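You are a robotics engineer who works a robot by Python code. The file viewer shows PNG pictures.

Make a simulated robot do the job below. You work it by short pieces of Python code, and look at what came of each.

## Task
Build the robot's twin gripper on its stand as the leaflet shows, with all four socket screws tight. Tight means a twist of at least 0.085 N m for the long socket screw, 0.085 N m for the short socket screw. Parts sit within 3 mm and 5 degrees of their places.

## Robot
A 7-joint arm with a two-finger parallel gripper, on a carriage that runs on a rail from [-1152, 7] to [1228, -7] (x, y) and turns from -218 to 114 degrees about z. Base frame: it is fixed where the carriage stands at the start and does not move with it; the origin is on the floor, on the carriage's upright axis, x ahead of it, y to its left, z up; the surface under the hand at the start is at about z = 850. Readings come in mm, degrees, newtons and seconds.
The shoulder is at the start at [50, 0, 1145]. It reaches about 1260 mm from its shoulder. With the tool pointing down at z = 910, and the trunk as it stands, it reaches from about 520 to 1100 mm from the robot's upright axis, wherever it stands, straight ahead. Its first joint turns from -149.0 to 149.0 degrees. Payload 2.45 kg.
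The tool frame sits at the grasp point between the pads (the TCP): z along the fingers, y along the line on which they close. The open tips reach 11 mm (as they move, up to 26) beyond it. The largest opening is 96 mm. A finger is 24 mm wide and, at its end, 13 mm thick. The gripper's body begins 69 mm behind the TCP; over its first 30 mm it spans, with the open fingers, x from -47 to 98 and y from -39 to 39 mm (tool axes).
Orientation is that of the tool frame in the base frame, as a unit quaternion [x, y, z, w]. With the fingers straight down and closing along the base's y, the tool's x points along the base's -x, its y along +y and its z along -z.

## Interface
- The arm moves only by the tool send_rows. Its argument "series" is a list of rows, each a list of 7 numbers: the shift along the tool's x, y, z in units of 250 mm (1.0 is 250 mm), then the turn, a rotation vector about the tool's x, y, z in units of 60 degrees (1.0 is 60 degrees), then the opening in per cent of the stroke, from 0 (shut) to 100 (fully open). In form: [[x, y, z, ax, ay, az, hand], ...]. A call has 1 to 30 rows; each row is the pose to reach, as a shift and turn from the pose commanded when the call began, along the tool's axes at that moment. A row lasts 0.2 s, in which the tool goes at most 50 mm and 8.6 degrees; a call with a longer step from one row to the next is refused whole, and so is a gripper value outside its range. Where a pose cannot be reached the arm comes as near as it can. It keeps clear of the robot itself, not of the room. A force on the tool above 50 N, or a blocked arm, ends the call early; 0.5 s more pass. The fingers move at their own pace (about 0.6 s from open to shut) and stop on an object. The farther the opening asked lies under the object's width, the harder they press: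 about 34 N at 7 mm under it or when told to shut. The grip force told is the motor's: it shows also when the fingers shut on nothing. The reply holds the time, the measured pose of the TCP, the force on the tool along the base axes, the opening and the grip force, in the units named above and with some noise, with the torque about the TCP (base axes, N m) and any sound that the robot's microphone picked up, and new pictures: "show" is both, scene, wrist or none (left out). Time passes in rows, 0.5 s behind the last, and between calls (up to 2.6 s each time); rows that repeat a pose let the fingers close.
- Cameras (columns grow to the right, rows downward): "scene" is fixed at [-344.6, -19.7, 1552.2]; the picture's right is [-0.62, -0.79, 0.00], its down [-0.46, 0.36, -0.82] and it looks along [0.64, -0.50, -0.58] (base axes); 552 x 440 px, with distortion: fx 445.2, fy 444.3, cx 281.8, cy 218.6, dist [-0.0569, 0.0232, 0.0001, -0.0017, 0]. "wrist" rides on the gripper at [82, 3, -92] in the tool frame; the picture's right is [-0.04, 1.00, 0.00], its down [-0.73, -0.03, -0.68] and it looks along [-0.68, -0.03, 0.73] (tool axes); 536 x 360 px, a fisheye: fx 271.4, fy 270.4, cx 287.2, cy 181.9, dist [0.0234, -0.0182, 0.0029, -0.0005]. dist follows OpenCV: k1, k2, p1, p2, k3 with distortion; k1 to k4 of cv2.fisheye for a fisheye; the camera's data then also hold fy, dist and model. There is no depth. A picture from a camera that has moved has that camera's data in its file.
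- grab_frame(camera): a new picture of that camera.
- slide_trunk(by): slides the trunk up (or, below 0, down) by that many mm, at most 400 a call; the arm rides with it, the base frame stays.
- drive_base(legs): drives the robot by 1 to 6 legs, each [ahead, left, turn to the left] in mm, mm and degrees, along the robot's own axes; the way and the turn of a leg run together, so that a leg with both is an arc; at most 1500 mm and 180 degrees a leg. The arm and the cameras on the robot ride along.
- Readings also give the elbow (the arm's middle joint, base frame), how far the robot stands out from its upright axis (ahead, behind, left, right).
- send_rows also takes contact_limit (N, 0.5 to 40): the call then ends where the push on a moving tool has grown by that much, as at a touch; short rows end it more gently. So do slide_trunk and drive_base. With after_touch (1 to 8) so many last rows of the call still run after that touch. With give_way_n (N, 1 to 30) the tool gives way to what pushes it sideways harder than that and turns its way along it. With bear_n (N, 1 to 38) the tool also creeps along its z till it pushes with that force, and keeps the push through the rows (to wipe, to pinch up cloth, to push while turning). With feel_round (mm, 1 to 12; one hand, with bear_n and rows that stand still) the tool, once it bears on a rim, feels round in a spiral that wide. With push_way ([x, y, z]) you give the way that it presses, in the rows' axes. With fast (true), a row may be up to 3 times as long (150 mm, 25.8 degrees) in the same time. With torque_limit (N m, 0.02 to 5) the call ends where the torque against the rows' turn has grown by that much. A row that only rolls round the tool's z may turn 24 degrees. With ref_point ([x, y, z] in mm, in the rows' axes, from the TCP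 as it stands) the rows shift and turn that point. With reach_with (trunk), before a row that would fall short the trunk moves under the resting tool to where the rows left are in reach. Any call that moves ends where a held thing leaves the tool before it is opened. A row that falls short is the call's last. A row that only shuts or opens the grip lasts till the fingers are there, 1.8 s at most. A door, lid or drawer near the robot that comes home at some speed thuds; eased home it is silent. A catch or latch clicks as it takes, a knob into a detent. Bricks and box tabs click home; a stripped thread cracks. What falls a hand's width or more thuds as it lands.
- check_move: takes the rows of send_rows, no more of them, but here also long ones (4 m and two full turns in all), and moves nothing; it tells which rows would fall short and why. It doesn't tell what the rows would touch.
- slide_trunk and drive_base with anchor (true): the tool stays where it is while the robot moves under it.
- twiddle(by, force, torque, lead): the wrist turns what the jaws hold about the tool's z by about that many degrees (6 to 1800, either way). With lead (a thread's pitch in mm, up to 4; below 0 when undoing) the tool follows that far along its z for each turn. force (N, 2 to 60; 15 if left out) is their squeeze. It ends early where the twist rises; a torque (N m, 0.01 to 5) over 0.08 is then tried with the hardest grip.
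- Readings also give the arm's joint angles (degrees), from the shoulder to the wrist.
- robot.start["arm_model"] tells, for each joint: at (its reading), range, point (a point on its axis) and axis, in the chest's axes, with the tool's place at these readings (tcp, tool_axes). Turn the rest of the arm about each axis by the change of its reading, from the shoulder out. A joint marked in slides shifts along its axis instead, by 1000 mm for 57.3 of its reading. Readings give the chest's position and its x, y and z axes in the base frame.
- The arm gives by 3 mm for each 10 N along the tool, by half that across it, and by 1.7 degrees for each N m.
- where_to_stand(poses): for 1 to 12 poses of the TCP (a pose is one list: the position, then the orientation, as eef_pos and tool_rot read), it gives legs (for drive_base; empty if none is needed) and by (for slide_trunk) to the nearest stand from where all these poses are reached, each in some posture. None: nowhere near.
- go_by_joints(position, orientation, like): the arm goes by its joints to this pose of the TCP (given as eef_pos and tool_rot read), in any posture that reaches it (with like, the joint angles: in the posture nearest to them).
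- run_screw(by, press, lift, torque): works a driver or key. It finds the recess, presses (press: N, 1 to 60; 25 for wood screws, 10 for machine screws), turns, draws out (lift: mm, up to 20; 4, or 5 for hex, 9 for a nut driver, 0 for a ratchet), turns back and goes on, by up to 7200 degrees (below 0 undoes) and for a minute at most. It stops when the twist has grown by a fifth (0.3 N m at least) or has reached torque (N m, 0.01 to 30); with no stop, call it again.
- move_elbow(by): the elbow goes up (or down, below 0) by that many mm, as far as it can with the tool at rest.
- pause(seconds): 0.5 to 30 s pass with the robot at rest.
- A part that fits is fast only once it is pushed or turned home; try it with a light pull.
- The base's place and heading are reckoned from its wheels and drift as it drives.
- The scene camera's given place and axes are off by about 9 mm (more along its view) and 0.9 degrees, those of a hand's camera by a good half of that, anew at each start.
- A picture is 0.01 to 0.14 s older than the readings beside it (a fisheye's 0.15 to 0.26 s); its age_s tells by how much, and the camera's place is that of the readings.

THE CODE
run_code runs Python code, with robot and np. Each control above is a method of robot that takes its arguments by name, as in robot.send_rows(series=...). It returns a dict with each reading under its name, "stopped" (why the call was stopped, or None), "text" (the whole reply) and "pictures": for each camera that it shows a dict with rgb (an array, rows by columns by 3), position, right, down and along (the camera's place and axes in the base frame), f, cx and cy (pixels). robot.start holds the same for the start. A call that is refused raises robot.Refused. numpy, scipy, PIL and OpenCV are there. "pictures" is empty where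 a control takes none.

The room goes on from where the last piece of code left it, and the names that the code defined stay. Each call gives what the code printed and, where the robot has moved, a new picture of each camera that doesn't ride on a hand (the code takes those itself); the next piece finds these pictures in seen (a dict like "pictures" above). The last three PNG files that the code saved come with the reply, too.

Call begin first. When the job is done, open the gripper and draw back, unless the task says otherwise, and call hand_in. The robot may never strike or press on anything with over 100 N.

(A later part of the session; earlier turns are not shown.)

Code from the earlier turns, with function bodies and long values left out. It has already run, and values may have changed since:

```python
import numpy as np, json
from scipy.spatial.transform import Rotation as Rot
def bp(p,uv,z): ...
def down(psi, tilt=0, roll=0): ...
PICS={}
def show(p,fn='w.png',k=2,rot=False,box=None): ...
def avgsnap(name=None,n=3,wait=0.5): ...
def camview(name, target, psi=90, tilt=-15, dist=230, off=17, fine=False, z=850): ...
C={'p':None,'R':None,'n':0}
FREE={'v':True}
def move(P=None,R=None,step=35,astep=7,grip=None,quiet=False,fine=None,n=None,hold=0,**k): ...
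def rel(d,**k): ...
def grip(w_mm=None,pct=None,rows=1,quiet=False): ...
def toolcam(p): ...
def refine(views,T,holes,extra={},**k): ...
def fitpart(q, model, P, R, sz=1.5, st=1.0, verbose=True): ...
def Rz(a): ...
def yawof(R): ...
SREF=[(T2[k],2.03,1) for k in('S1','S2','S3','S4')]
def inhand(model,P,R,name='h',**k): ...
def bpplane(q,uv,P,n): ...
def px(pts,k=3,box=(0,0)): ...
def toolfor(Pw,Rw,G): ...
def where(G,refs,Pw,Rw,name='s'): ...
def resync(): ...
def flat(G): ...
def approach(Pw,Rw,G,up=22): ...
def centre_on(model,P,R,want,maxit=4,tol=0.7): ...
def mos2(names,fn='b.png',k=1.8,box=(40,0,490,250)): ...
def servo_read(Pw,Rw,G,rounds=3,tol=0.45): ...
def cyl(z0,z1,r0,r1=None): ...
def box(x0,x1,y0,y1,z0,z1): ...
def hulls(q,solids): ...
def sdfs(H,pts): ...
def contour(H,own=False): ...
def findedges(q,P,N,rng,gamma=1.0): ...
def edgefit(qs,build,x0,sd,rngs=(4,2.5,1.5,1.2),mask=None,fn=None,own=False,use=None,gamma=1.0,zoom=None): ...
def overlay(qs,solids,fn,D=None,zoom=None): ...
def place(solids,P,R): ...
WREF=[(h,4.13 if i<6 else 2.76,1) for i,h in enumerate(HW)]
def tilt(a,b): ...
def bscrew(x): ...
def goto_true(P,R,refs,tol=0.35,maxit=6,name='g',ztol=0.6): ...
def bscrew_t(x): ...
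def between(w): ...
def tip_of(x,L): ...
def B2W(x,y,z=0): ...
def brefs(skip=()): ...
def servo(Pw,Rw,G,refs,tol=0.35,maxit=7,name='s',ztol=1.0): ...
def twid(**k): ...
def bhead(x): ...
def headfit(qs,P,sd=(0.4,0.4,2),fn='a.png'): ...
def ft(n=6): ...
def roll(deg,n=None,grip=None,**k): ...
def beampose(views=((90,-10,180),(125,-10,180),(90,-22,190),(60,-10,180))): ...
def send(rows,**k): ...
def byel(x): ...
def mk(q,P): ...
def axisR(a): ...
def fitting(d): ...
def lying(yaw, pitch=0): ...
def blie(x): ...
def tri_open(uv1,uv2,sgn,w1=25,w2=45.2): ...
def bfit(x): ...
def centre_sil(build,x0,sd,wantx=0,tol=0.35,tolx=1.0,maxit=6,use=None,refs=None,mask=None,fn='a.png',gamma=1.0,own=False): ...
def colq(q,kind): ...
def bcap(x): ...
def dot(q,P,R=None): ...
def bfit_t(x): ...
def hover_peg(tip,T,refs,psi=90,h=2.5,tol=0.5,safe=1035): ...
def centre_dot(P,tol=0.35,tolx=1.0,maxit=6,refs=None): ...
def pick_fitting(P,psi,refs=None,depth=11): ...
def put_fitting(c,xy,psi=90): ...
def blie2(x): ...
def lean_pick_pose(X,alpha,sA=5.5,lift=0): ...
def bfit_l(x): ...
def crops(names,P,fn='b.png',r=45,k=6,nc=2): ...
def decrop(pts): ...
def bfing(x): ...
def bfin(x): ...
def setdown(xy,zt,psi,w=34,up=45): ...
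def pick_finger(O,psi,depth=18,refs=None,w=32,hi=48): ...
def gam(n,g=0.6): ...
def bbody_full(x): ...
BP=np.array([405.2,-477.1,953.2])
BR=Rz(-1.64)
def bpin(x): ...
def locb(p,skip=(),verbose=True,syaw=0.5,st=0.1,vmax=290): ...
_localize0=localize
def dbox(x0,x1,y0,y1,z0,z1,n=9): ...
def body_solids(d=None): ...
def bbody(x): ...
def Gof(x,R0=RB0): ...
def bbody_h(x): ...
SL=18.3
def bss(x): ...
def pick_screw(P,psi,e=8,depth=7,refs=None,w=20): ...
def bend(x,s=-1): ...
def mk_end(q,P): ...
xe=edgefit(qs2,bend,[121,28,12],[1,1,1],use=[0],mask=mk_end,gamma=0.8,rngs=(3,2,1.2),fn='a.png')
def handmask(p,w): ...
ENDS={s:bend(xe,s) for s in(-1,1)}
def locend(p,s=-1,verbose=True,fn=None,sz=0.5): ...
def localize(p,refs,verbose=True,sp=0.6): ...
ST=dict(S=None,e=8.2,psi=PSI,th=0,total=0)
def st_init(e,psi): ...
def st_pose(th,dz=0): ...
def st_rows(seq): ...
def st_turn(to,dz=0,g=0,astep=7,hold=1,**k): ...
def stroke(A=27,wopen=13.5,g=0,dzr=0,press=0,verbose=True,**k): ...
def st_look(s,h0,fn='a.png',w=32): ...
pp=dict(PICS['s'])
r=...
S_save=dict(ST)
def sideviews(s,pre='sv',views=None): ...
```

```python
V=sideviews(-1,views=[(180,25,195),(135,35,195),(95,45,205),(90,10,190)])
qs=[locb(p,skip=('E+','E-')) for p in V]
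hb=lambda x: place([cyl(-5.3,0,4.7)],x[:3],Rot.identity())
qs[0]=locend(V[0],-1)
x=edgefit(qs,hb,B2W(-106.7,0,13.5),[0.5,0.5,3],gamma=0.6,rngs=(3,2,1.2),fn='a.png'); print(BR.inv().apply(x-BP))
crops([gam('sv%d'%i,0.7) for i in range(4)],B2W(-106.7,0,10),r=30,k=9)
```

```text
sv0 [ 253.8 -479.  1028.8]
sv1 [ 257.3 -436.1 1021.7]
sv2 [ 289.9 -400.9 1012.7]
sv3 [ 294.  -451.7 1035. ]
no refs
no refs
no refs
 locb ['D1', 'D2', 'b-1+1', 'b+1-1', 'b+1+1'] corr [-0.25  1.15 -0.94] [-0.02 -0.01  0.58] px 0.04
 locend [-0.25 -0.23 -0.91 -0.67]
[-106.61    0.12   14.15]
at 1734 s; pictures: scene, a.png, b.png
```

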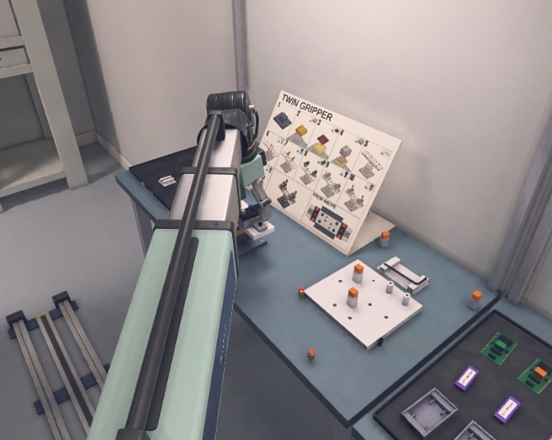

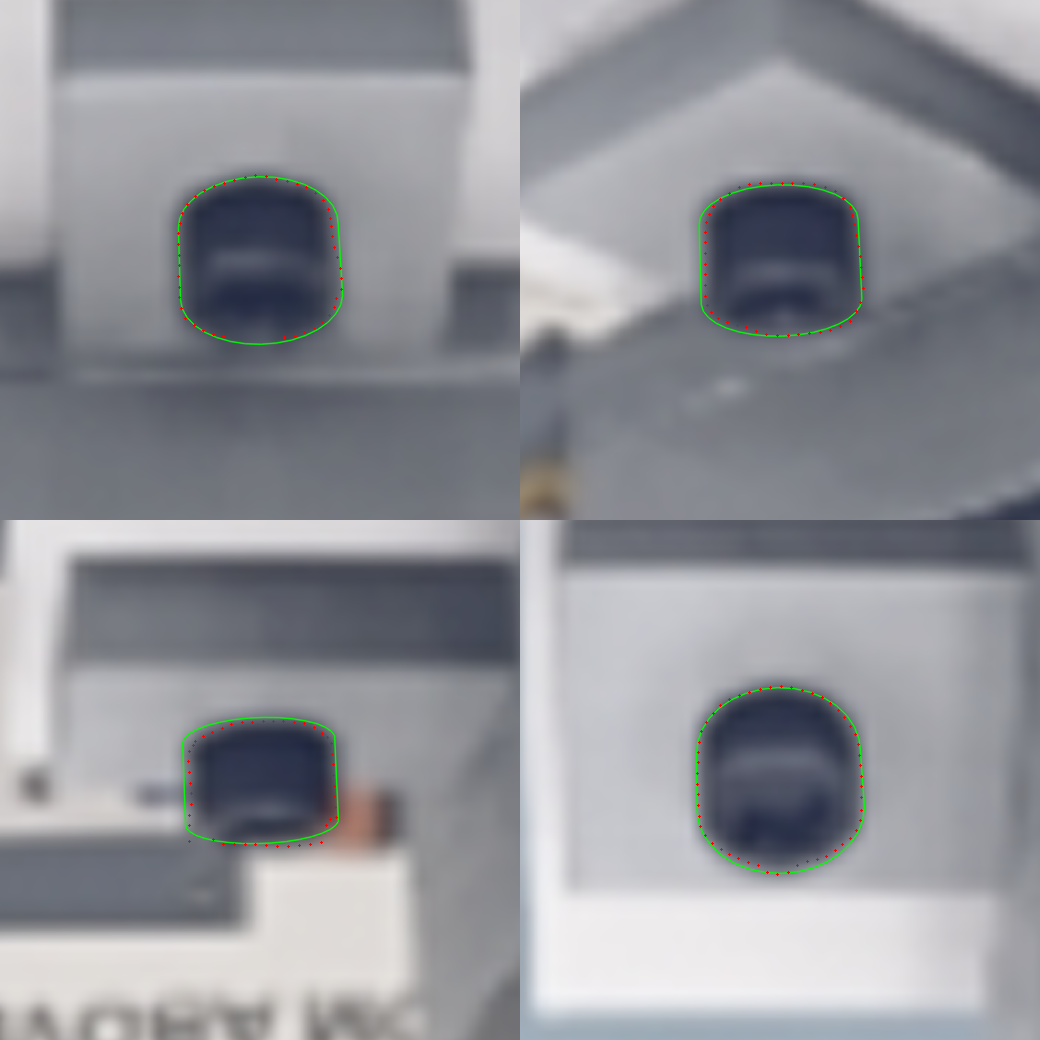

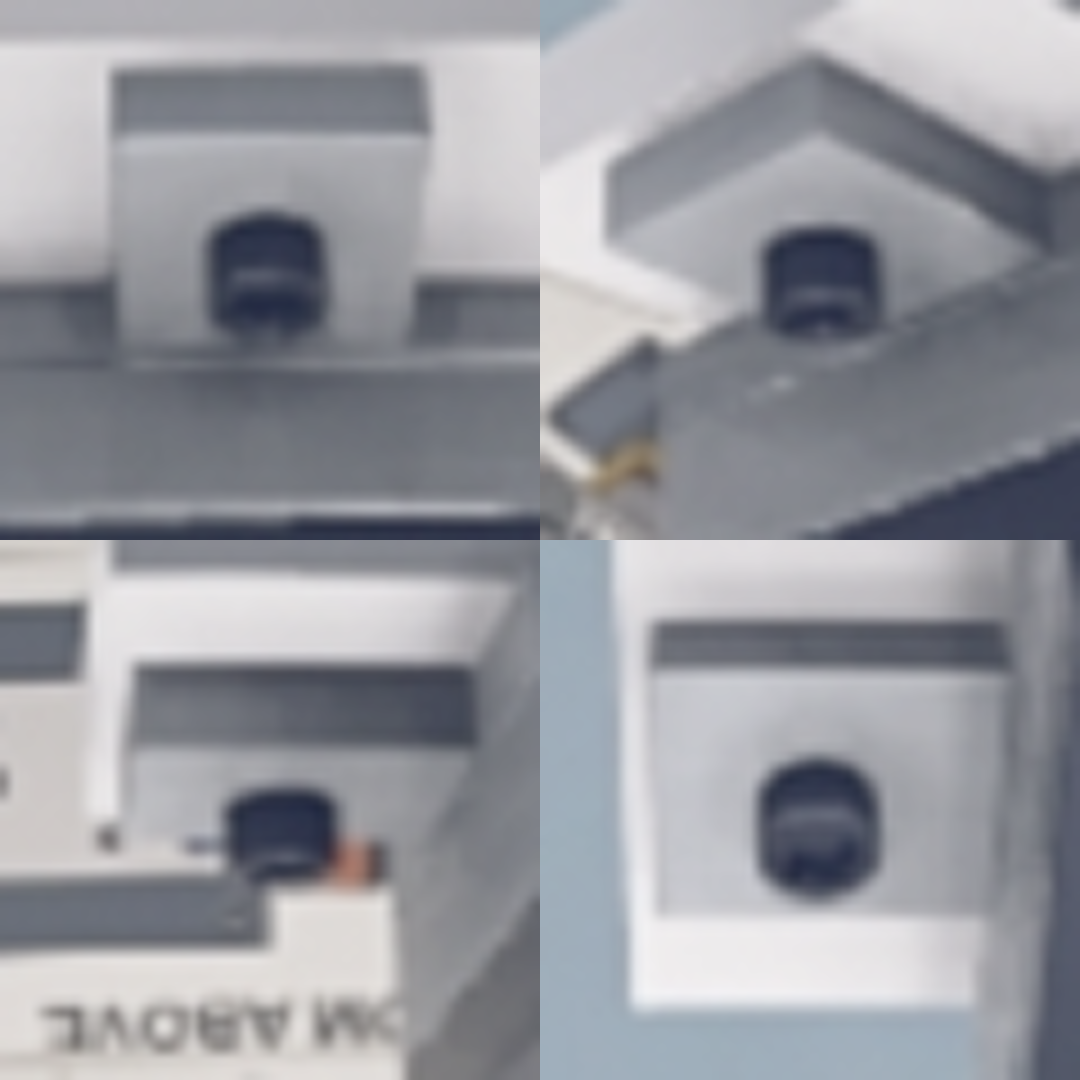

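```python
def rebeam(views=((90,-8,195),(120,-5,195),(65,-5,195)),save=True):
    global BP,BR,ENDS
    Ps=[];Ys=[]
    for i,(ps,ti,di) in enumerate(views):
        p=camview('bm%d'%i,(405,-477,965),psi=ps,tilt=ti,dist=di,off=14)
        q0=_localize0(p,SREF,False); q1=locb(p,skip=('E+','E-'),syaw=3,verbose=False)
        Rr=q0['Rt']*q1['Rt'].inv(); Pb=q0['P']+Rr.apply(BP-q1['P']); y=yawof(BR)+np.degrees(Rr.as_rotvec()[2])
        print(' n',q0.get('n'),q1['n'],Pb,'yaw %.2f'%y,'tilt',np.degrees(Rr.as_rotvec()[:2])); Ps.append(Pb); Ys.append(y)
    if save:
        BP=np.array([*np.mean(Ps,0)[:2],953.2]); BR=Rz(np.mean(Ys)); mkends()
    print('beam',BP,yawof(BR))
BODY={-1:77.38,1:77.38}
def mkends():
    global ENDS
    ENDS={s:place([dbox(min(s*xe[0],s*60),max(s*xe[0],s*60),-xe[1],xe[1],-xe[2],0)],BP,BR)+bbody([*B2W(s*BODY[s],0,0.15),yawof(BR)+(180 if s<0 else 0)]) for s in(-1,1)}
print(yawof(BR))
move([*C['p'][:2],1060],quiet=True)
rebeam()
def st_goto(s,e=8.2,tip=9.0,w=16):
    psi=yawof(BR)+(180 if s<0 else 0); R=down(psi); P=B2W(s*106.7,0,tip+26.7)+R.apply([e,0,0]); FREE['v']=True
    if C['p'][2]<1050 and np.linalg.norm(C['p'][:2]-P[:2])>10: move([*C['p'][:2],1050],quiet=True)
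    move([*P[:2],max(C['p'][2],P[2]+25)],R,quiet=True,grip=100*w/96); move(P+[0,0,18],step=8,quiet=True); move(P+[0,0,10],step=2,quiet=True,contact_limit=3)
    goto_true(P+[0,0,10],R,s,tol=0.7,ztol=1.0); FREE['v']=False
    r=rel([0,0,-10],step=1.5,contact_limit=3,quiet=True); assert not r['stopped']
    q=goto_true(P,R,s,tol=0.4,ztol=0.7); FREE['v']=False; tot=ST['total']; st_init(e,psi); ST['total']=tot
st_goto(-1)
```

```text
-1.64
bm0 [ 402.2 -478.6 1045.6]
 n 2 6 [ 405.92 -477.73  953.23] yaw -2.21 tilt [ 0.04 -0.01]
bm1 [ 399.1 -472.  1044.9]
 n 2 6 [ 405.97 -477.67  953.29] yaw -2.22 tilt [0.01 0.05]
bm2 [ 405.  -470.3 1043.5]
 n 2 6 [ 406.14 -477.82  953.39] yaw -2.20 tilt [0.04 0.02]
beam [ 406.01 -477.74  953.2 ] -2.2066096548236858
 err [-1.06  0.12 -0.22] n 1 rot [-0.   -0.16  0.28]
 err [ 0.02  0.2  -0.32] n 1 rot [ 0.03 -0.15  0.28]
 err [-0.11  0.22 -1.37] n 1 rot [ 0.06 -0.17  0.33]
 err [ 0.54 -0.22  0.28] n 1 rot [-0.02 -0.2   0.14]
 err [-0.26  0.37  0.33] n 1 rot [ 0.02 -0.15  0.21]
 err [ 0.59 -0.26  0.27] n 1 rot [ 0.03 -0.18  0.14]
 err [-0.82 -0.44  0.26] n 1 rot [-0.01 -0.18  0.33]
 err [-0.24  0.44  0.35] n 1 rot [-0.04 -0.18  0.17]
at 1758 s; pictures: scene
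```

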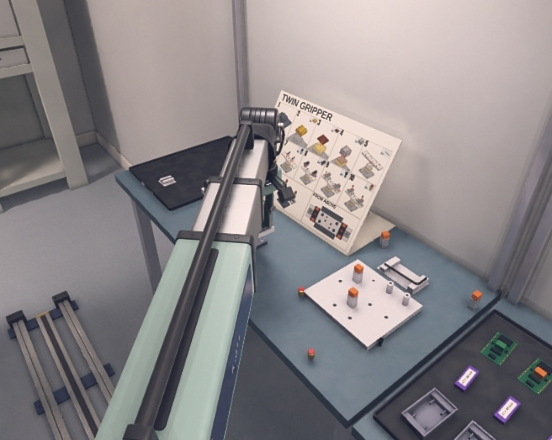

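```python
grip(13.5,quiet=True)
for i in range(13):
    r=stroke(A=26,dzr=0.145,torque_limit=0.12)
    if np.abs(r['mean force'] if r.get('mean force') is not None else r['wrist_force']).max()>8 or r['stopped']: break
print(r['text']); print(ft(3))
```

```text
tot 1310 th -26 [290.8, -470.3, 988.2] F [-2.12, -0.2, 2.53] T [0.02, 0.03, -0.02] w 9.5 None
tot 1362 th -26 [291.7, -471.5, 988.3] F [1.03, 0.51, -0.06] T [0.03, -0.02, -0.01] w 10.1 None
tot 1414 th -26 [290.2, -470.2, 987.4] F [1.53, -0.82, -0.21] T [-0.03, 0.03, 0.03] w 10.2 None
tot 1466 th -26 [291.6, -468.6, 987.3] F [-0.48, 0.18, 0.33] T [-0.02, 0.07, -0.03] w 8.5 None
tot 1518 th -26 [291.6, -469.7, 987.6] F [0.95, 0.63, 0.23] T [-0.05, 0.04, 0.05] w 9.3 None
tot 1525 th 19 [291.6, -476.1, 988.4] F None T [-0.01, -0.03, -0.02] w 9.2 stopped in row 3: the torque grew by the amount asked; the c
time: 1792.7
eef_pos: [291.6, -476.1, 988.4]
tool_rot: [-0.145, 0.989, 0.002, 0.0]
wrist_force: [0.1, -0.5, 0.2]
wrist_torque: [-0.01, -0.03, -0.02]
grip_width: 9.2
grasp_force: 33.8
joint angles: [44.8, 94.3, 6.3, 6.3, 0.1, -94.5, -61.4]
elbow: [223.2, -408.2, 1196.3]
joints allow a turn about the tool's z of: [230.0, -110.0]
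trunk travel left (down, up): [-659.0, 51.0]
robot x, y, heading: [-237.8, 2.5, -0.1]
stands out: [1679.0, 1122.0, 241.0, 531.0]
chest position: [-240.4, 2.0, 1153.9]
chest axes: [[1.0, 0.0005, 0.0], [-0.0005, 1.0, 0.0], [0.0, 0.0, 1.0]]
stopped in row 3: the torque grew by the amount asked; the commanded pose is now the measured one
(array([0.58, 0.31, 0.4 ]), array([ 0.02, -0.  ,  0.02]))
at 1794 s; pictures: scene
```

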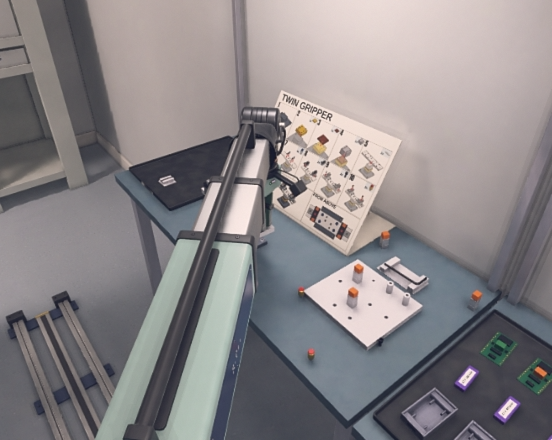

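```python
def cont(A=26,lim=0.12,astep=7):
    a=ST['th']; r=st_turn(-A,dz=-(a+A)/360,hold=2,astep=astep,torque_limit=lim); ST['total']+=a-ST['th']
    print('  cont tot %4.0f'%ST['total'],'th %.1f'%ST['th'],r['eef_pos'],'F',r.get('mean force') or r['wrist_force'],'T',r['wrist_torque'],r['stopped'] and r['stopped'][:40]); return r
def run_in(n,A=26,lim=0.12):
    for i in range(n):
        r=stroke(A=A,dzr=0.145,torque_limit=lim)
        if np.abs(r.get('mean force') or r['wrist_force']).max()>8: return 'force'
        if r['stopped']:
            r=cont(A,lim)
            if r['stopped']: return 'seat'
r=cont()
if not r['stopped']: print(run_in(10))
```

```text
cont tot 1529 th 15.3 [291.3, -475.6, 988.5] F [0.3, -0.2, 0.3] T [0.02, -0.04, 0.01] stopped in row 3: the torque grew by the
at 1795 s; pictures: scene
```

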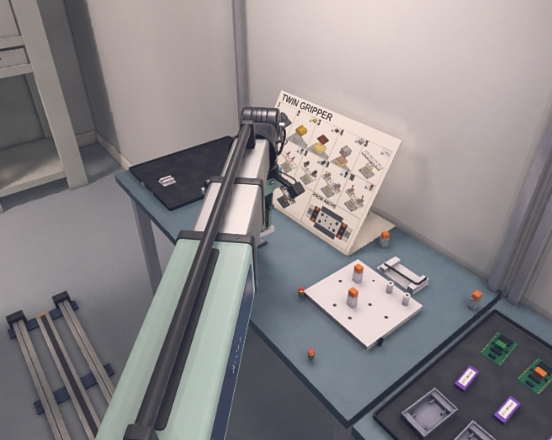

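```python
def probe(lim,deg=12,astep=2):
    a=ST['th']
    if a-deg<-26:
        grip(13.5,quiet=True); st_turn(20,g=100*13.5/96,astep=8,hold=0); grip(pct=0,rows=2,quiet=True); a=ST['th']
    r=st_turn(a-deg,hold=0,astep=astep,torque_limit=lim); ST['total']+=a-ST['th']
    print('  lim',lim,'turned %.1f'%(a-ST['th']),'F',r['wrist_force'],'T',r['wrist_torque'],'STOP' if r['stopped'] else 'ran'); return r
for lim in (0.12,0.12,0.14,0.14,0.16,0.19,0.12,0.12): probe(lim)
```

```text
lim 0.12 turned 0.6 F [1.2, 0.1, 0.6] T [0.03, -0.04, 0.0] STOP
  lim 0.12 turned 0.2 F [0.5, -0.2, -0.8] T [-0.04, 0.01, -0.01] STOP
  lim 0.14 turned 1.3 F [0.1, 0.6, -0.2] T [-0.04, 0.06, -0.01] STOP
  lim 0.14 turned 1.3 F [0.0, 0.5, 0.7] T [-0.02, 0.01, -0.05] STOP
  lim 0.16 turned 1.2 F [-1.6, 0.2, 0.1] T [-0.01, 0.03, -0.07] STOP
  lim 0.19 turned 2.3 F [0.2, 0.1, -0.2] T [-0.01, -0.03, -0.03] STOP
  lim 0.12 turned 0.8 F [0.3, 0.2, 1.1] T [0.01, -0.02, -0.02] STOP
  lim 0.12 turned 0.8 F [-0.8, 0.0, -0.5] T [-0.02, -0.02, -0.03] STOP
at 1802 s; pictures: scene
```

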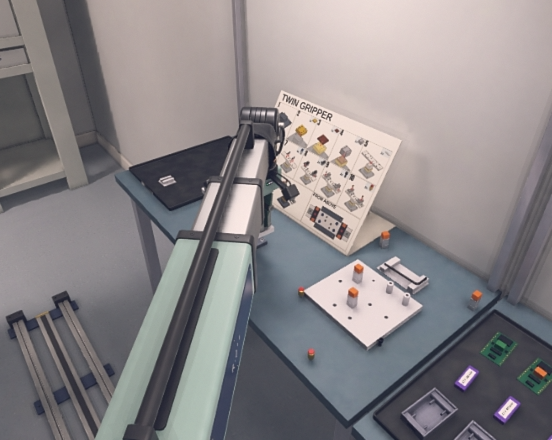

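```python
def st_leave(s):
    FREE['v']=False; grip(13.5,quiet=True); st_turn(0,g=100*13.5/96,hold=0); grip(20,quiet=True)
    rel([s*2,0,6],step=2,contact_limit=4,quiet=True); rel([s*2,0,55],step=6,contact_limit=4,quiet=True); FREE['v']=True; grip(80,quiet=True)
st_leave(-1)
V=sideviews(-1,views=[(180,30,185),(140,40,190),(95,50,205),(90,10,190)])
def headcheck(V,s):
    qs=[locend(p,s,sz=1.0) for p in V]; out=[]
    for q in qs:
        def bt(x): return bbody([*(B2W(s*BODY[s],0,0.15)+x[:3]),yawof(BR)+(180 if s<0 else 0)])
        x=edgefit([q],lambda x: place([cyl(-x[3],0,x[4])],x[:3],Rot.identity()),[*B2W(s*106.7,0,13),5.3,4.6],[0.1,0.1,3,1,0.3],gamma=0.7,rngs=(3,2,1.2)); out.append(x); print(BR.inv().apply(x[:3]-BP),'h',x[3],'bottom',x[2]-x[3]-BP[2],'r',x[4])
    overlay(qs,place([cyl(-5.3,0,4.7)],B2W(s*106.7,0,12.75),Rot.identity())+[ENDS[s][2]],'a.png')
headcheck(V,-1)
crops([gam('sv%d'%i,0.7) for i in range(4)],B2W(-106.7,0,10),r=30,k=9)
```

```text
sv0 [ 257.7 -477.3 1020.2]
sv1 [ 255.  -439.8 1015.4]
sv2 [ 288.9 -395.2 1005.8]
sv3 [ 295.9 -451.8 1034.6]
 locend [-1.67  1.01 -0.49 -0.25]
 locend [-1.12  1.88  0.47 -0.49]
 locend [-0.3  -0.43 -1.26 -0.34]
 locend [-0.22  0.37 -0.37 -0.32]
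[-106.7    -0.02   13.73] h 5.126810749572234 bottom 8.601301989551189 r 4.678286427130511
[-106.63    0.14   14.05] h 5.728173134327763 bottom 8.322475234529406 r 4.553619000511213
[-106.84   -0.01   14.01] h 5.333136666733642 bottom 8.67505950393354 r 4.499165921445719
[-106.97   -0.01   13.15] h 5.222715152823172 bottom 7.9262612869796385 r 4.591148794304947
at 1819 s; pictures: scene, a.png, b.png
```

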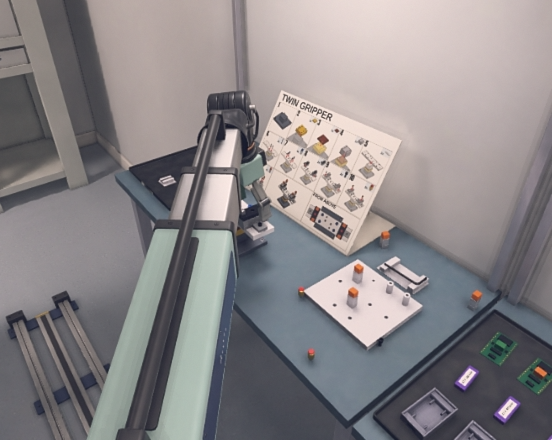

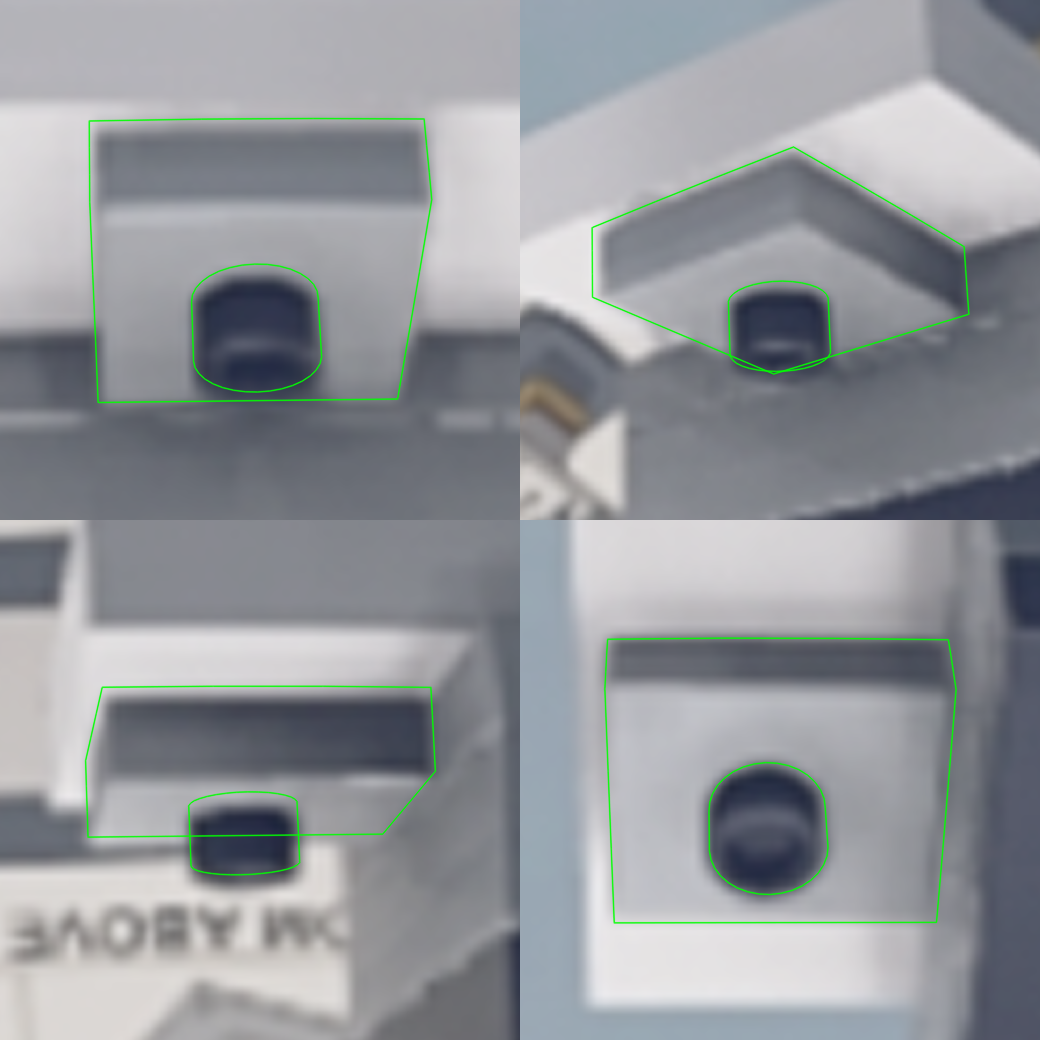

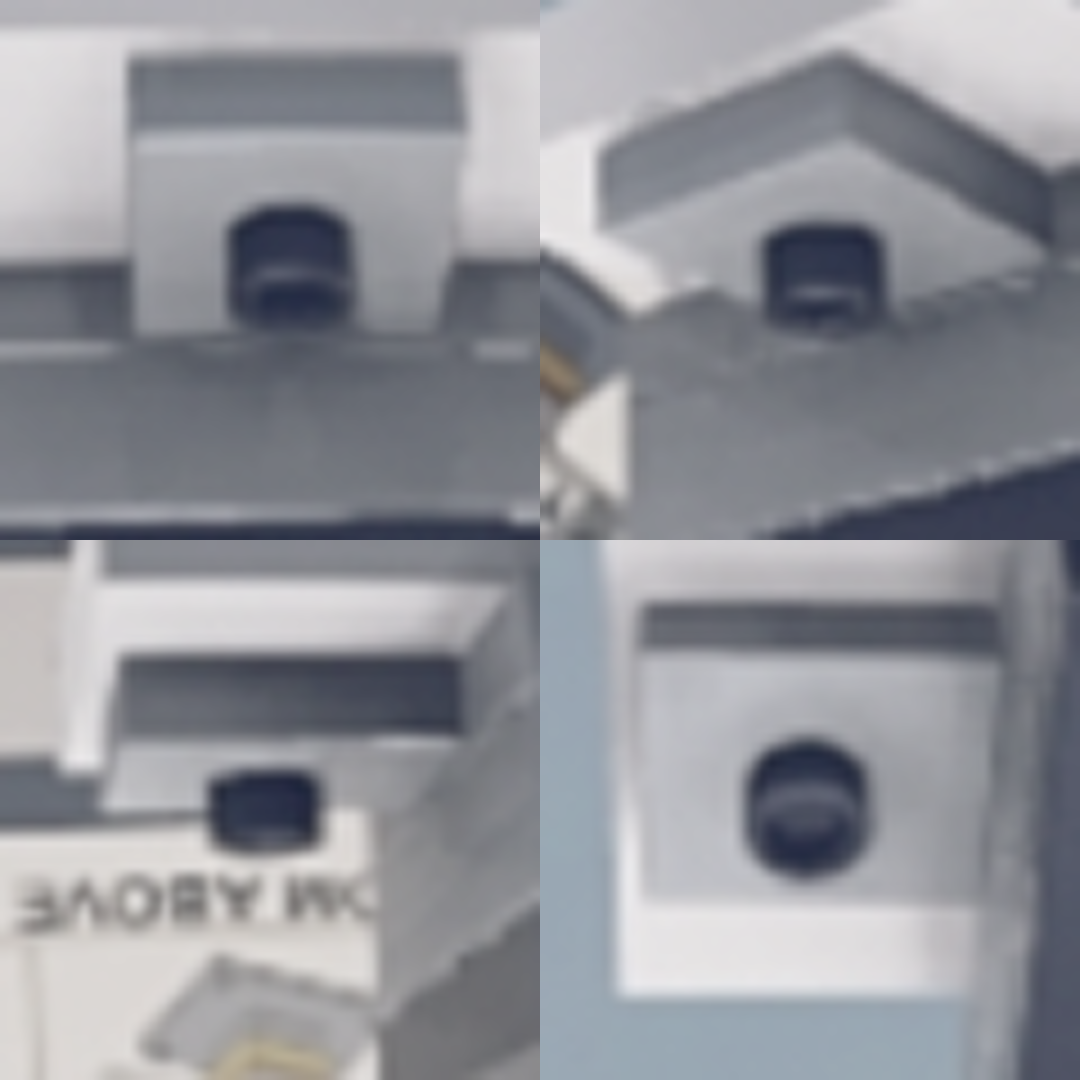

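```python
move([*C['p'][:2],1060],quiet=True); move([405,-400,1050],down(90,30),quiet=True)
VL=[camview('lg0',B2W(0,0,3),psi=90,tilt=50,dist=215,off=14),camview('lg1',B2W(0,0,3),psi=90,tilt=30,dist=200,off=14),camview('lg2',B2W(0,0,3),psi=90,tilt=10,dist=200,off=14)]
def bmid(x): return place([dbox(-60,60,-27.97,27.97,-11.6,0)],BP+x[:3],BR*Rz(x[3]))
for p in VL:
    q=locb(p,skip=('E+','E-'))
    for sx in(-1,1):
        x=edgefit([q],lambda x: place([cyl(-x[3],0,x[4])],x[:3],Rot.identity()),[*B2W(sx*15.95,0,5.5),5.3,4.6],[0.5,0.05,3,1,0.3],gamma=0.7,rngs=(3,2,1.2)); print(BR.inv().apply(x[:3]-BP),'h',x[3],'bottom',x[2]-x[3]-BP[2],'r',x[4])
crops([gam('lg%d'%i,0.7) for i in range(3)],B2W(0,0,3),r=45,k=7)
```

```text
lg0 [ 405.1 -391.7 1001.1]
lg1 [ 402.4 -424.1 1020.6]
lg2 [ 404.8 -446.8 1036.1]
no refs
[-16.51  -0.02   5.79] h 5.247937308398847 bottom 0.5446175157902644 r 4.303131960638587
[15.42 -0.02  5.64] h 5.082256051147648 bottom 0.5545629187668055 r 4.261838811149701
 locb ['D1', 'D2', 'b-1-1', 'b-1+1', 'b+1+1'] corr [ 0.62  1.16 -0.02] [ 0.01 -0.02  0.58] px 0.12
[-16.22  -0.01   5.23] h 4.616928412745857 bottom 0.6134703087658409 r 4.664766271210883
[15.73 -0.01  4.88] h 4.757021054426943 bottom 0.11835384912978952 r 4.61926689661419
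 locb ['D1', 'D2', 'b-1-1', 'b-1+1', 'b+1-1', 'b+1+1'] corr [ 0.12 -0.05  0.37] [ 0.02 -0.01  0.38] px 0.12
[-16.22  -0.01   5.5 ] h 5.340280837782025 bottom 0.16310442582641826 r 4.405007666898665
[15.77 -0.01  4.45] h 4.886434082253912 bottom -0.4413945927170744 r 4.538188948402924
at 1825 s; pictures: scene, b.png
```

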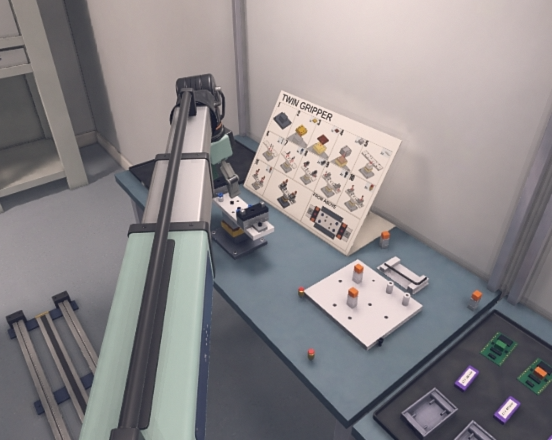

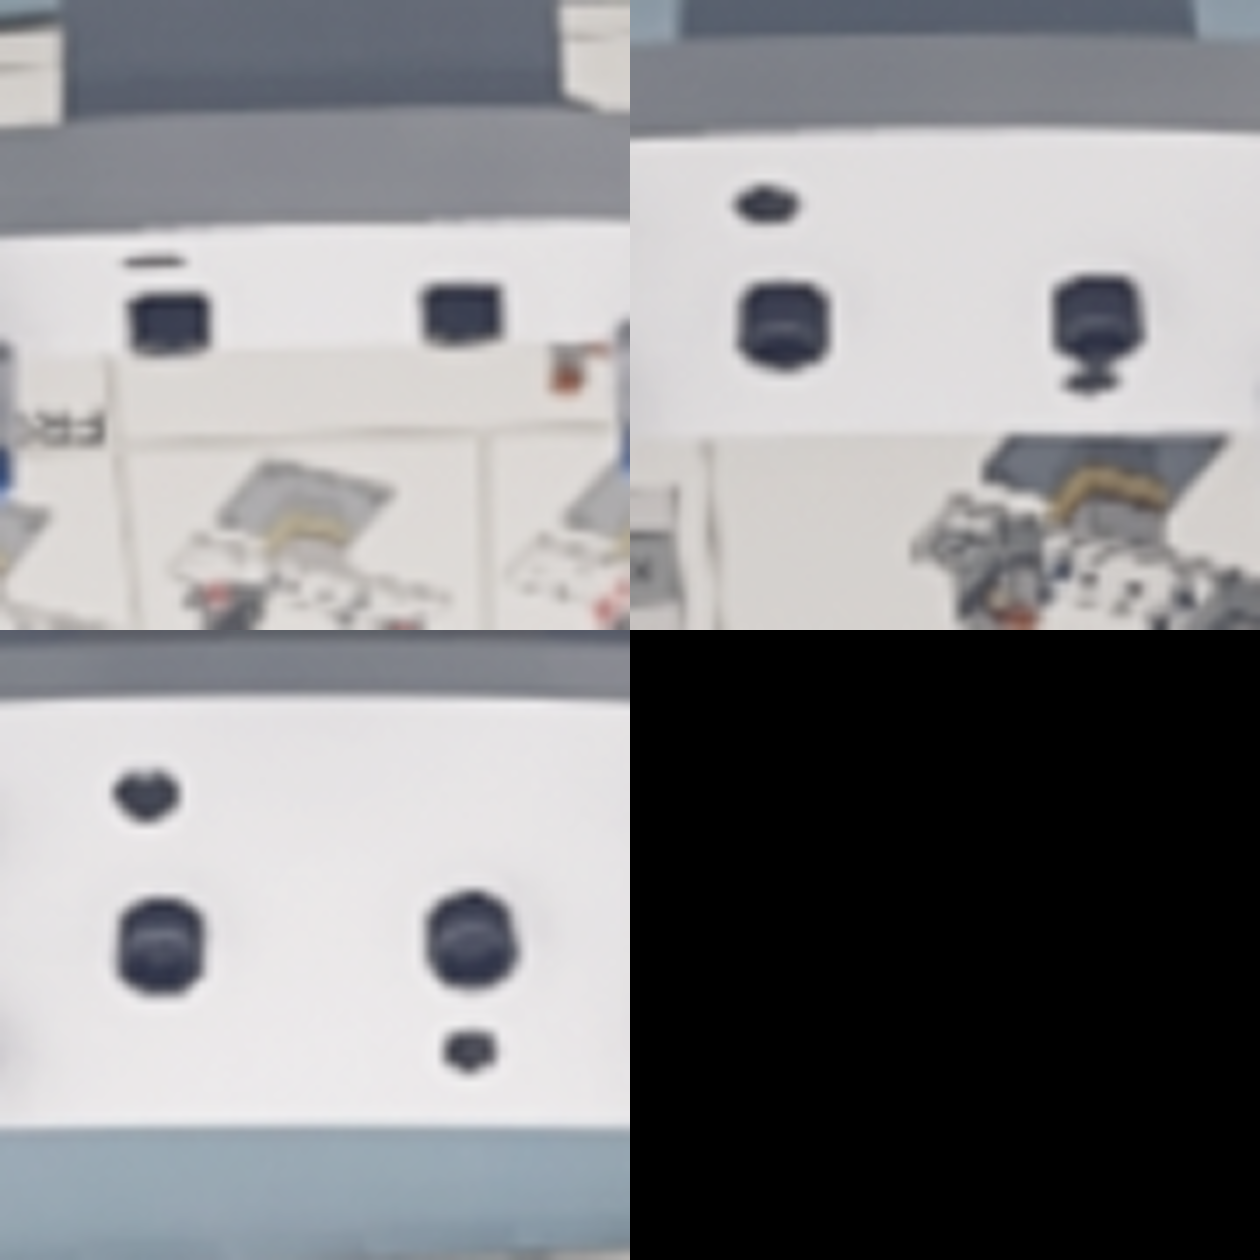

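```python
move([405,-440,1070],down(90),quiet=True); move([-50,-510,1050],down(170),quiet=True,grip=100*50/96)
V=[]
for i,(ps,ti,di) in enumerate([(180,15,170),(130,10,175),(100,0,180),(215,10,175)]):
    V.append(camview('ss%d'%i,(-41.5,-510.6,862),psi=ps,tilt=ti,dist=di,off=12))
qs=[_localize0(p,WREF) for p in V]
x=edgefit(qs,bss,[-41.5,-510.6,868.3],[2,2,0.5],rngs=(3,2,1.2),fn='a.png',gamma=0.7,use=[0]); print(x); Xs2=x
crops(['ss0','ss1','ss2','ss3'],(-41.5,-510.6,862),r=30,k=8)
```

```text
ss0 [ -61.9 -515.3  911.3]
ss1 [ -54.7 -496.6  917.3]
ss2 [ -45.8 -500.2  925.7]
ss3 [ -54.4 -522.7  916.3]
 loc n=2 corr [ 0.51  0.2  -0.02] px 0.11
 loc n=3 corr [ 0.39  0.35 -0.56] px 0.10
 loc n=4 corr [ 0.6  -0.03 -0.24] px 0.08
 loc n=7 corr [0.16 0.37 0.27] px 0.13
[ -41.37 -509.95  868.71]
at 1841 s; pictures: scene, a.png, b.png
```

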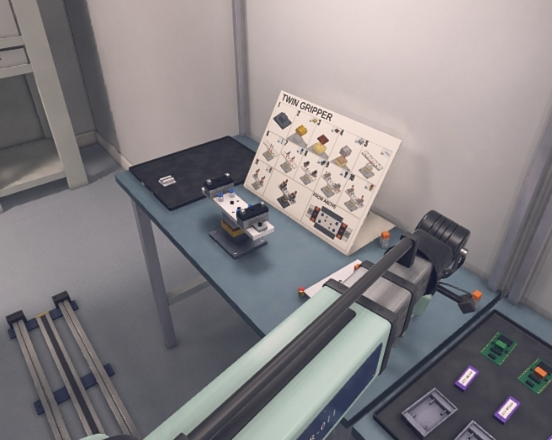

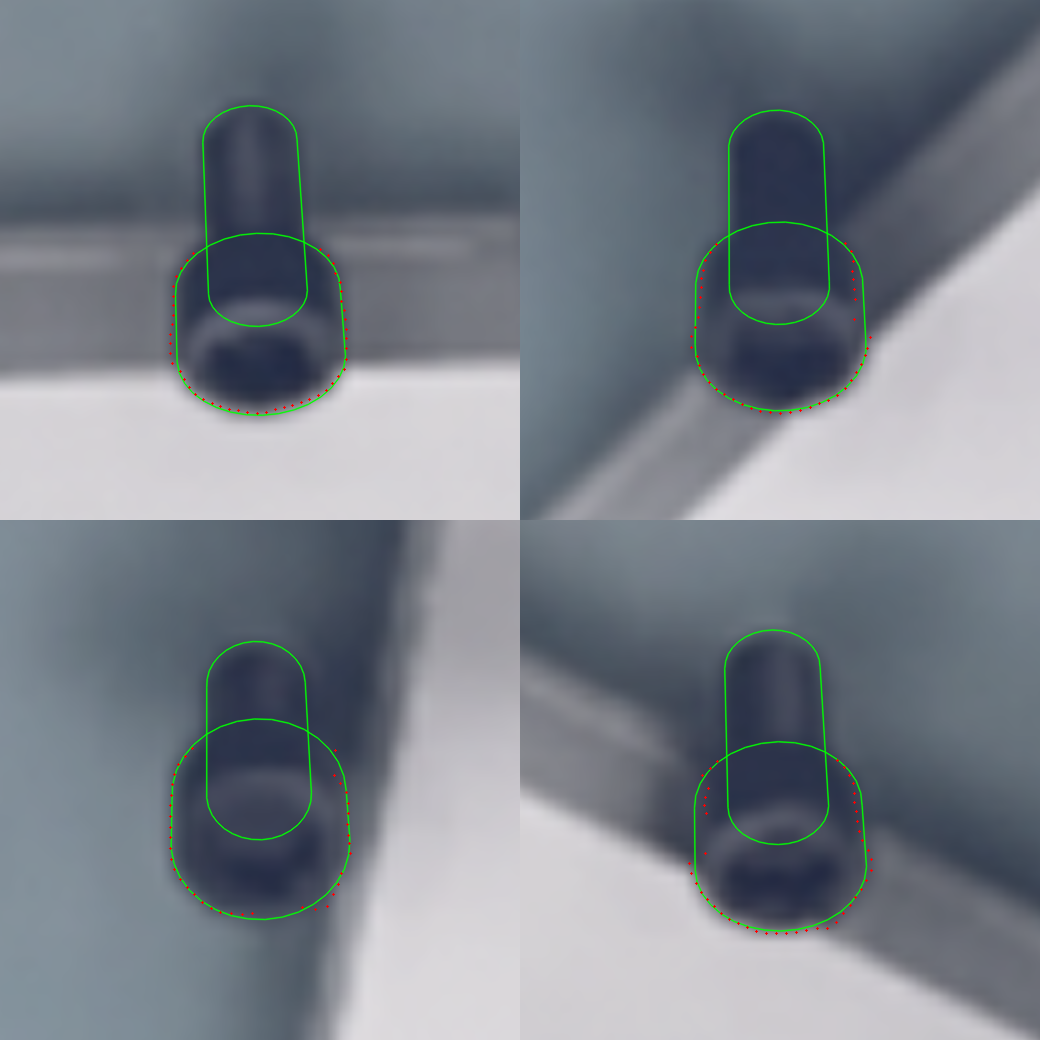

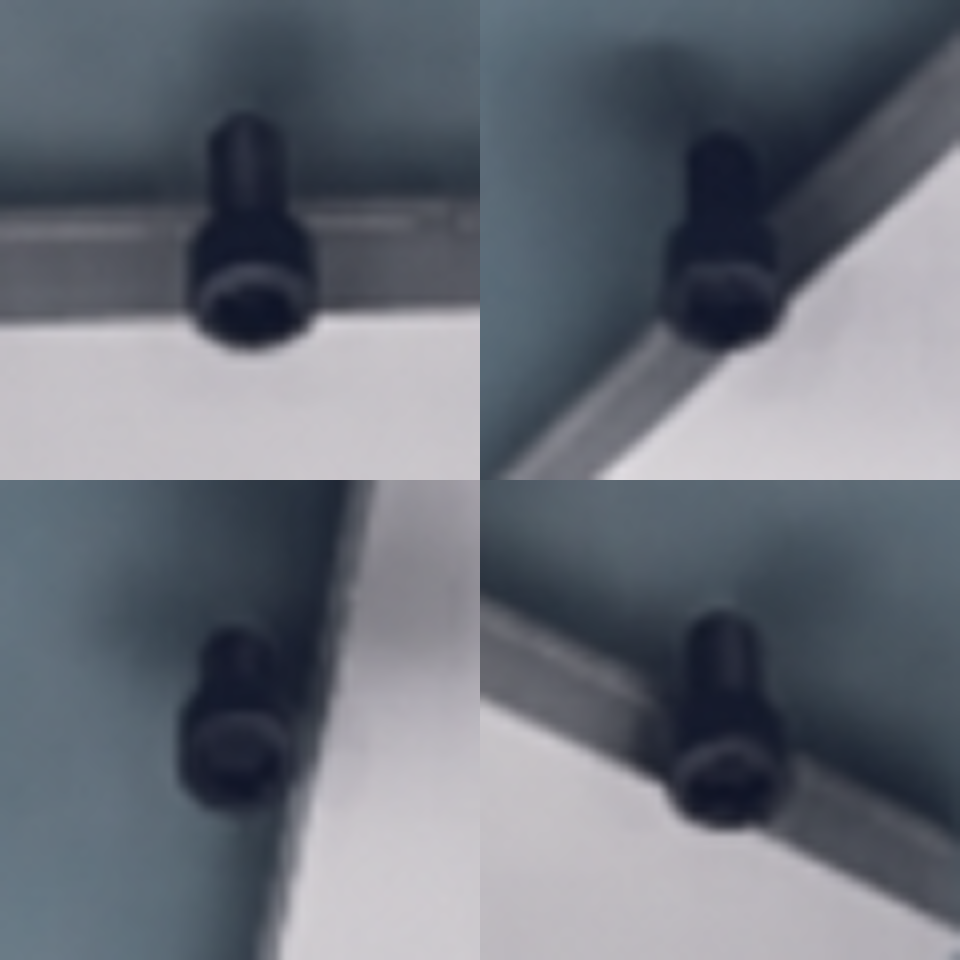

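```python
for pt in [(60,322),(420,309),(372,490),(280,950),(500,704),(940,921)]:
    for i,uv in decrop([pt]).items(): print(i,bp(qs[i],uv,863.25))
xo,o=pick_screw([-41.4,-510,868.4],179.5,refs=None)
show(PICS['g'],'b.png',5,box=(170,30,410,200))
```

```text
0 [[ -34.81 -524.89  863.25]]
0 [[ -34.84 -496.97  863.25]]
2 [[ -34.32 -487.98  863.25]]
2 [[ -34.62 -531.12  863.25]]
3 [[ -34.96 -526.3   863.25]]
3 [[ -34.29 -483.66  863.25]]
 part [ -41.36 -510.24  868.4 ] in tool [-7.74  0.12 34.25]
 part [ -41.49 -509.54  868.4 ] in tool [-6.87  0.43 18.73]
 part [ -42.23 -509.6   868.4 ] in tool [-7.93  0.52 19.32]
 part [ -41.61 -510.06  868.4 ] in tool [-8.83 -0.57 19.2 ]
 part [ -41.5  -510.38  868.4 ] in tool [-8.48 -0.18 19.81]
at 1851 s; pictures: scene, a.png, b.png
```

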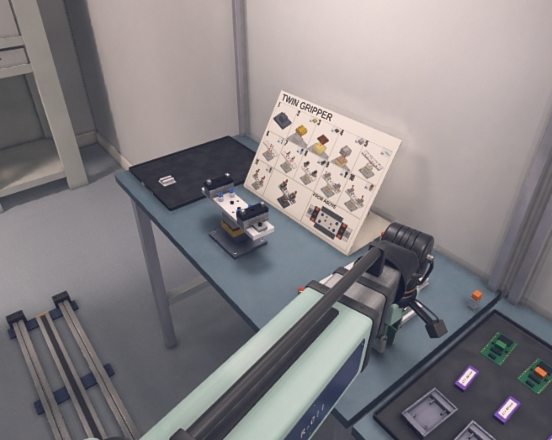

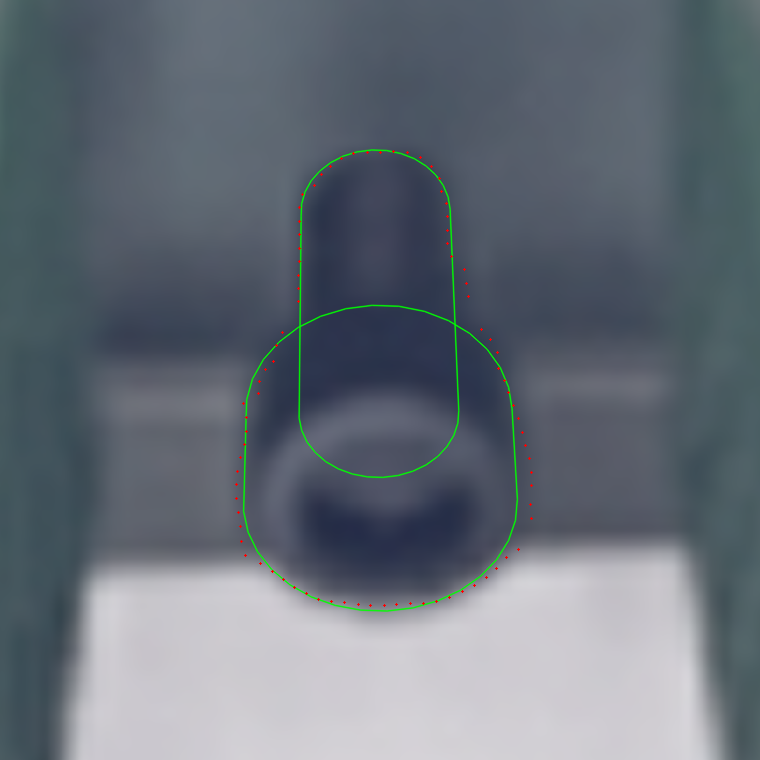

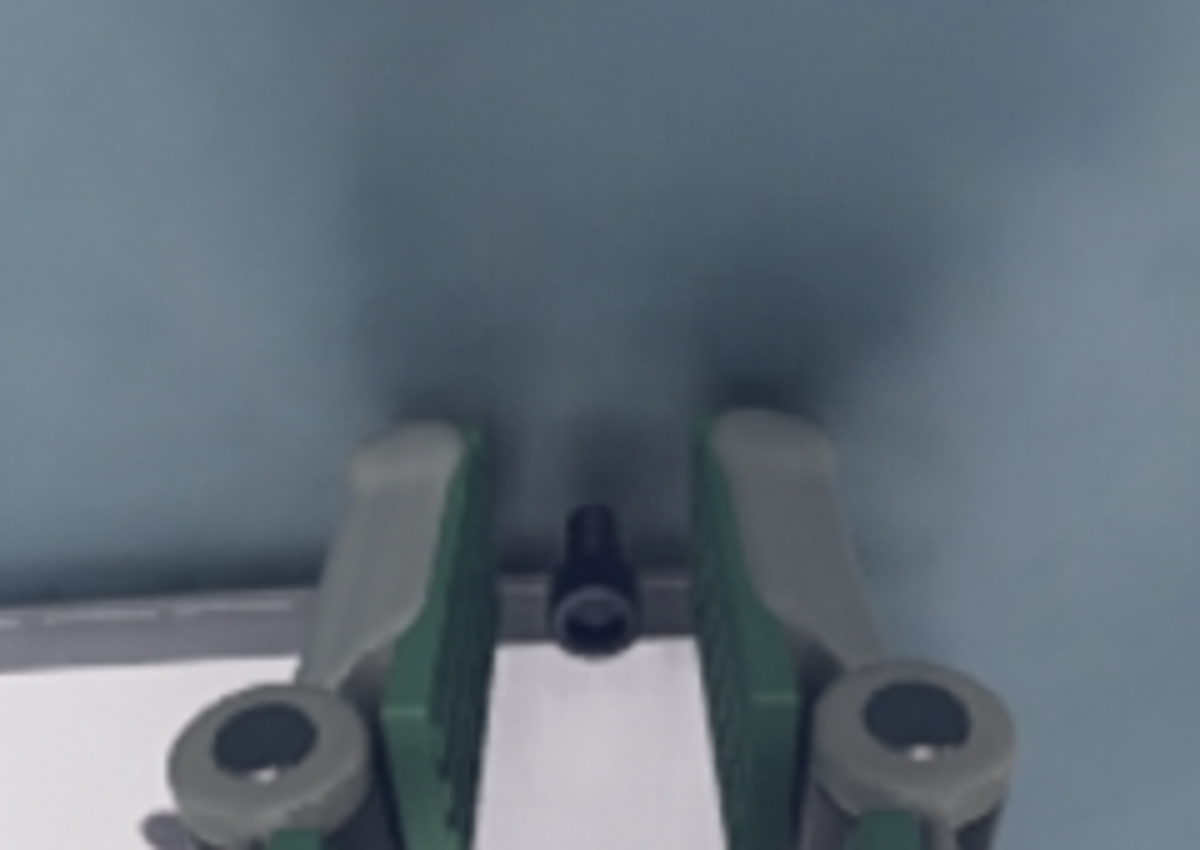

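```python
ztop=o[2]
grip(14,quiet=True); grip(pct=0,rows=2)
FREE['v']=False; rel([-1.5,0,4],step=1,contact_limit=4,quiet=True); rel([-3,0,16],step=3,contact_limit=5); FREE['v']=True
move([-70,-490,950],step=10,quiet=True)
p=avgsnap('h',n=4); show(p,'b.png',5,box=(170,30,410,200)); qh=toolcam(p)
xs=edgefit([qh],bscrew_t,[-8.4,0,ztop,0,0,SL,2.82],[1.5,0.5,0.2,2,2,0,0],mask=between(9.2),gamma=0.7,fn='a.png',rngs=(2.5,1.5,1.2)); print(xs,tip_of(xs,SL))
move([-50,-490,1070],quiet=True); move([400,-470,1070],down(90),quiet=True)
rebeam(views=((90,-8,205),(120,-5,205),(65,-5,205)))
```

```text
t=1852.7 pos [-50.3, -509.9, 888.2] yaw 179.5 z [0.006, 0.002, -1.0] F [0.01, -0.12, 0.07] T [-0.02, 0.03, 0.0] w 10.1 g 34.0  
t=1855.7 pos [-53.9, -508.6, 907.3] yaw 179.5 z [0.006, 0.002, -1.0] F [0.4, -0.3, 0.1] T [0.01, 0.02, -0.01] w 10.1 g 34.0  
[-8.53  0.23 19.88  1.56 -0.84 18.3   2.82] [-8.79 -0.27 38.17]
bm0 [ 402.1 -470.1 1053.3]
 n 2 5 [ 405.95 -477.68  953.21] yaw -2.63 tilt [0.04 0.02]
bm1 [ 397.4 -470.6 1053.7]
 n 2 4 [ 405.79 -477.89  953.34] yaw -2.68 tilt [0.05 0.  ]
bm2 [ 406.3 -466.5 1051.1]
 n 2 4 [ 405.86 -477.63  952.95] yaw -2.67 tilt [ 0.03 -0.01]
beam [ 405.86 -477.73  953.2 ] -2.6617042338474652
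at 1868 s; pictures: scene, b.png, a.png
```

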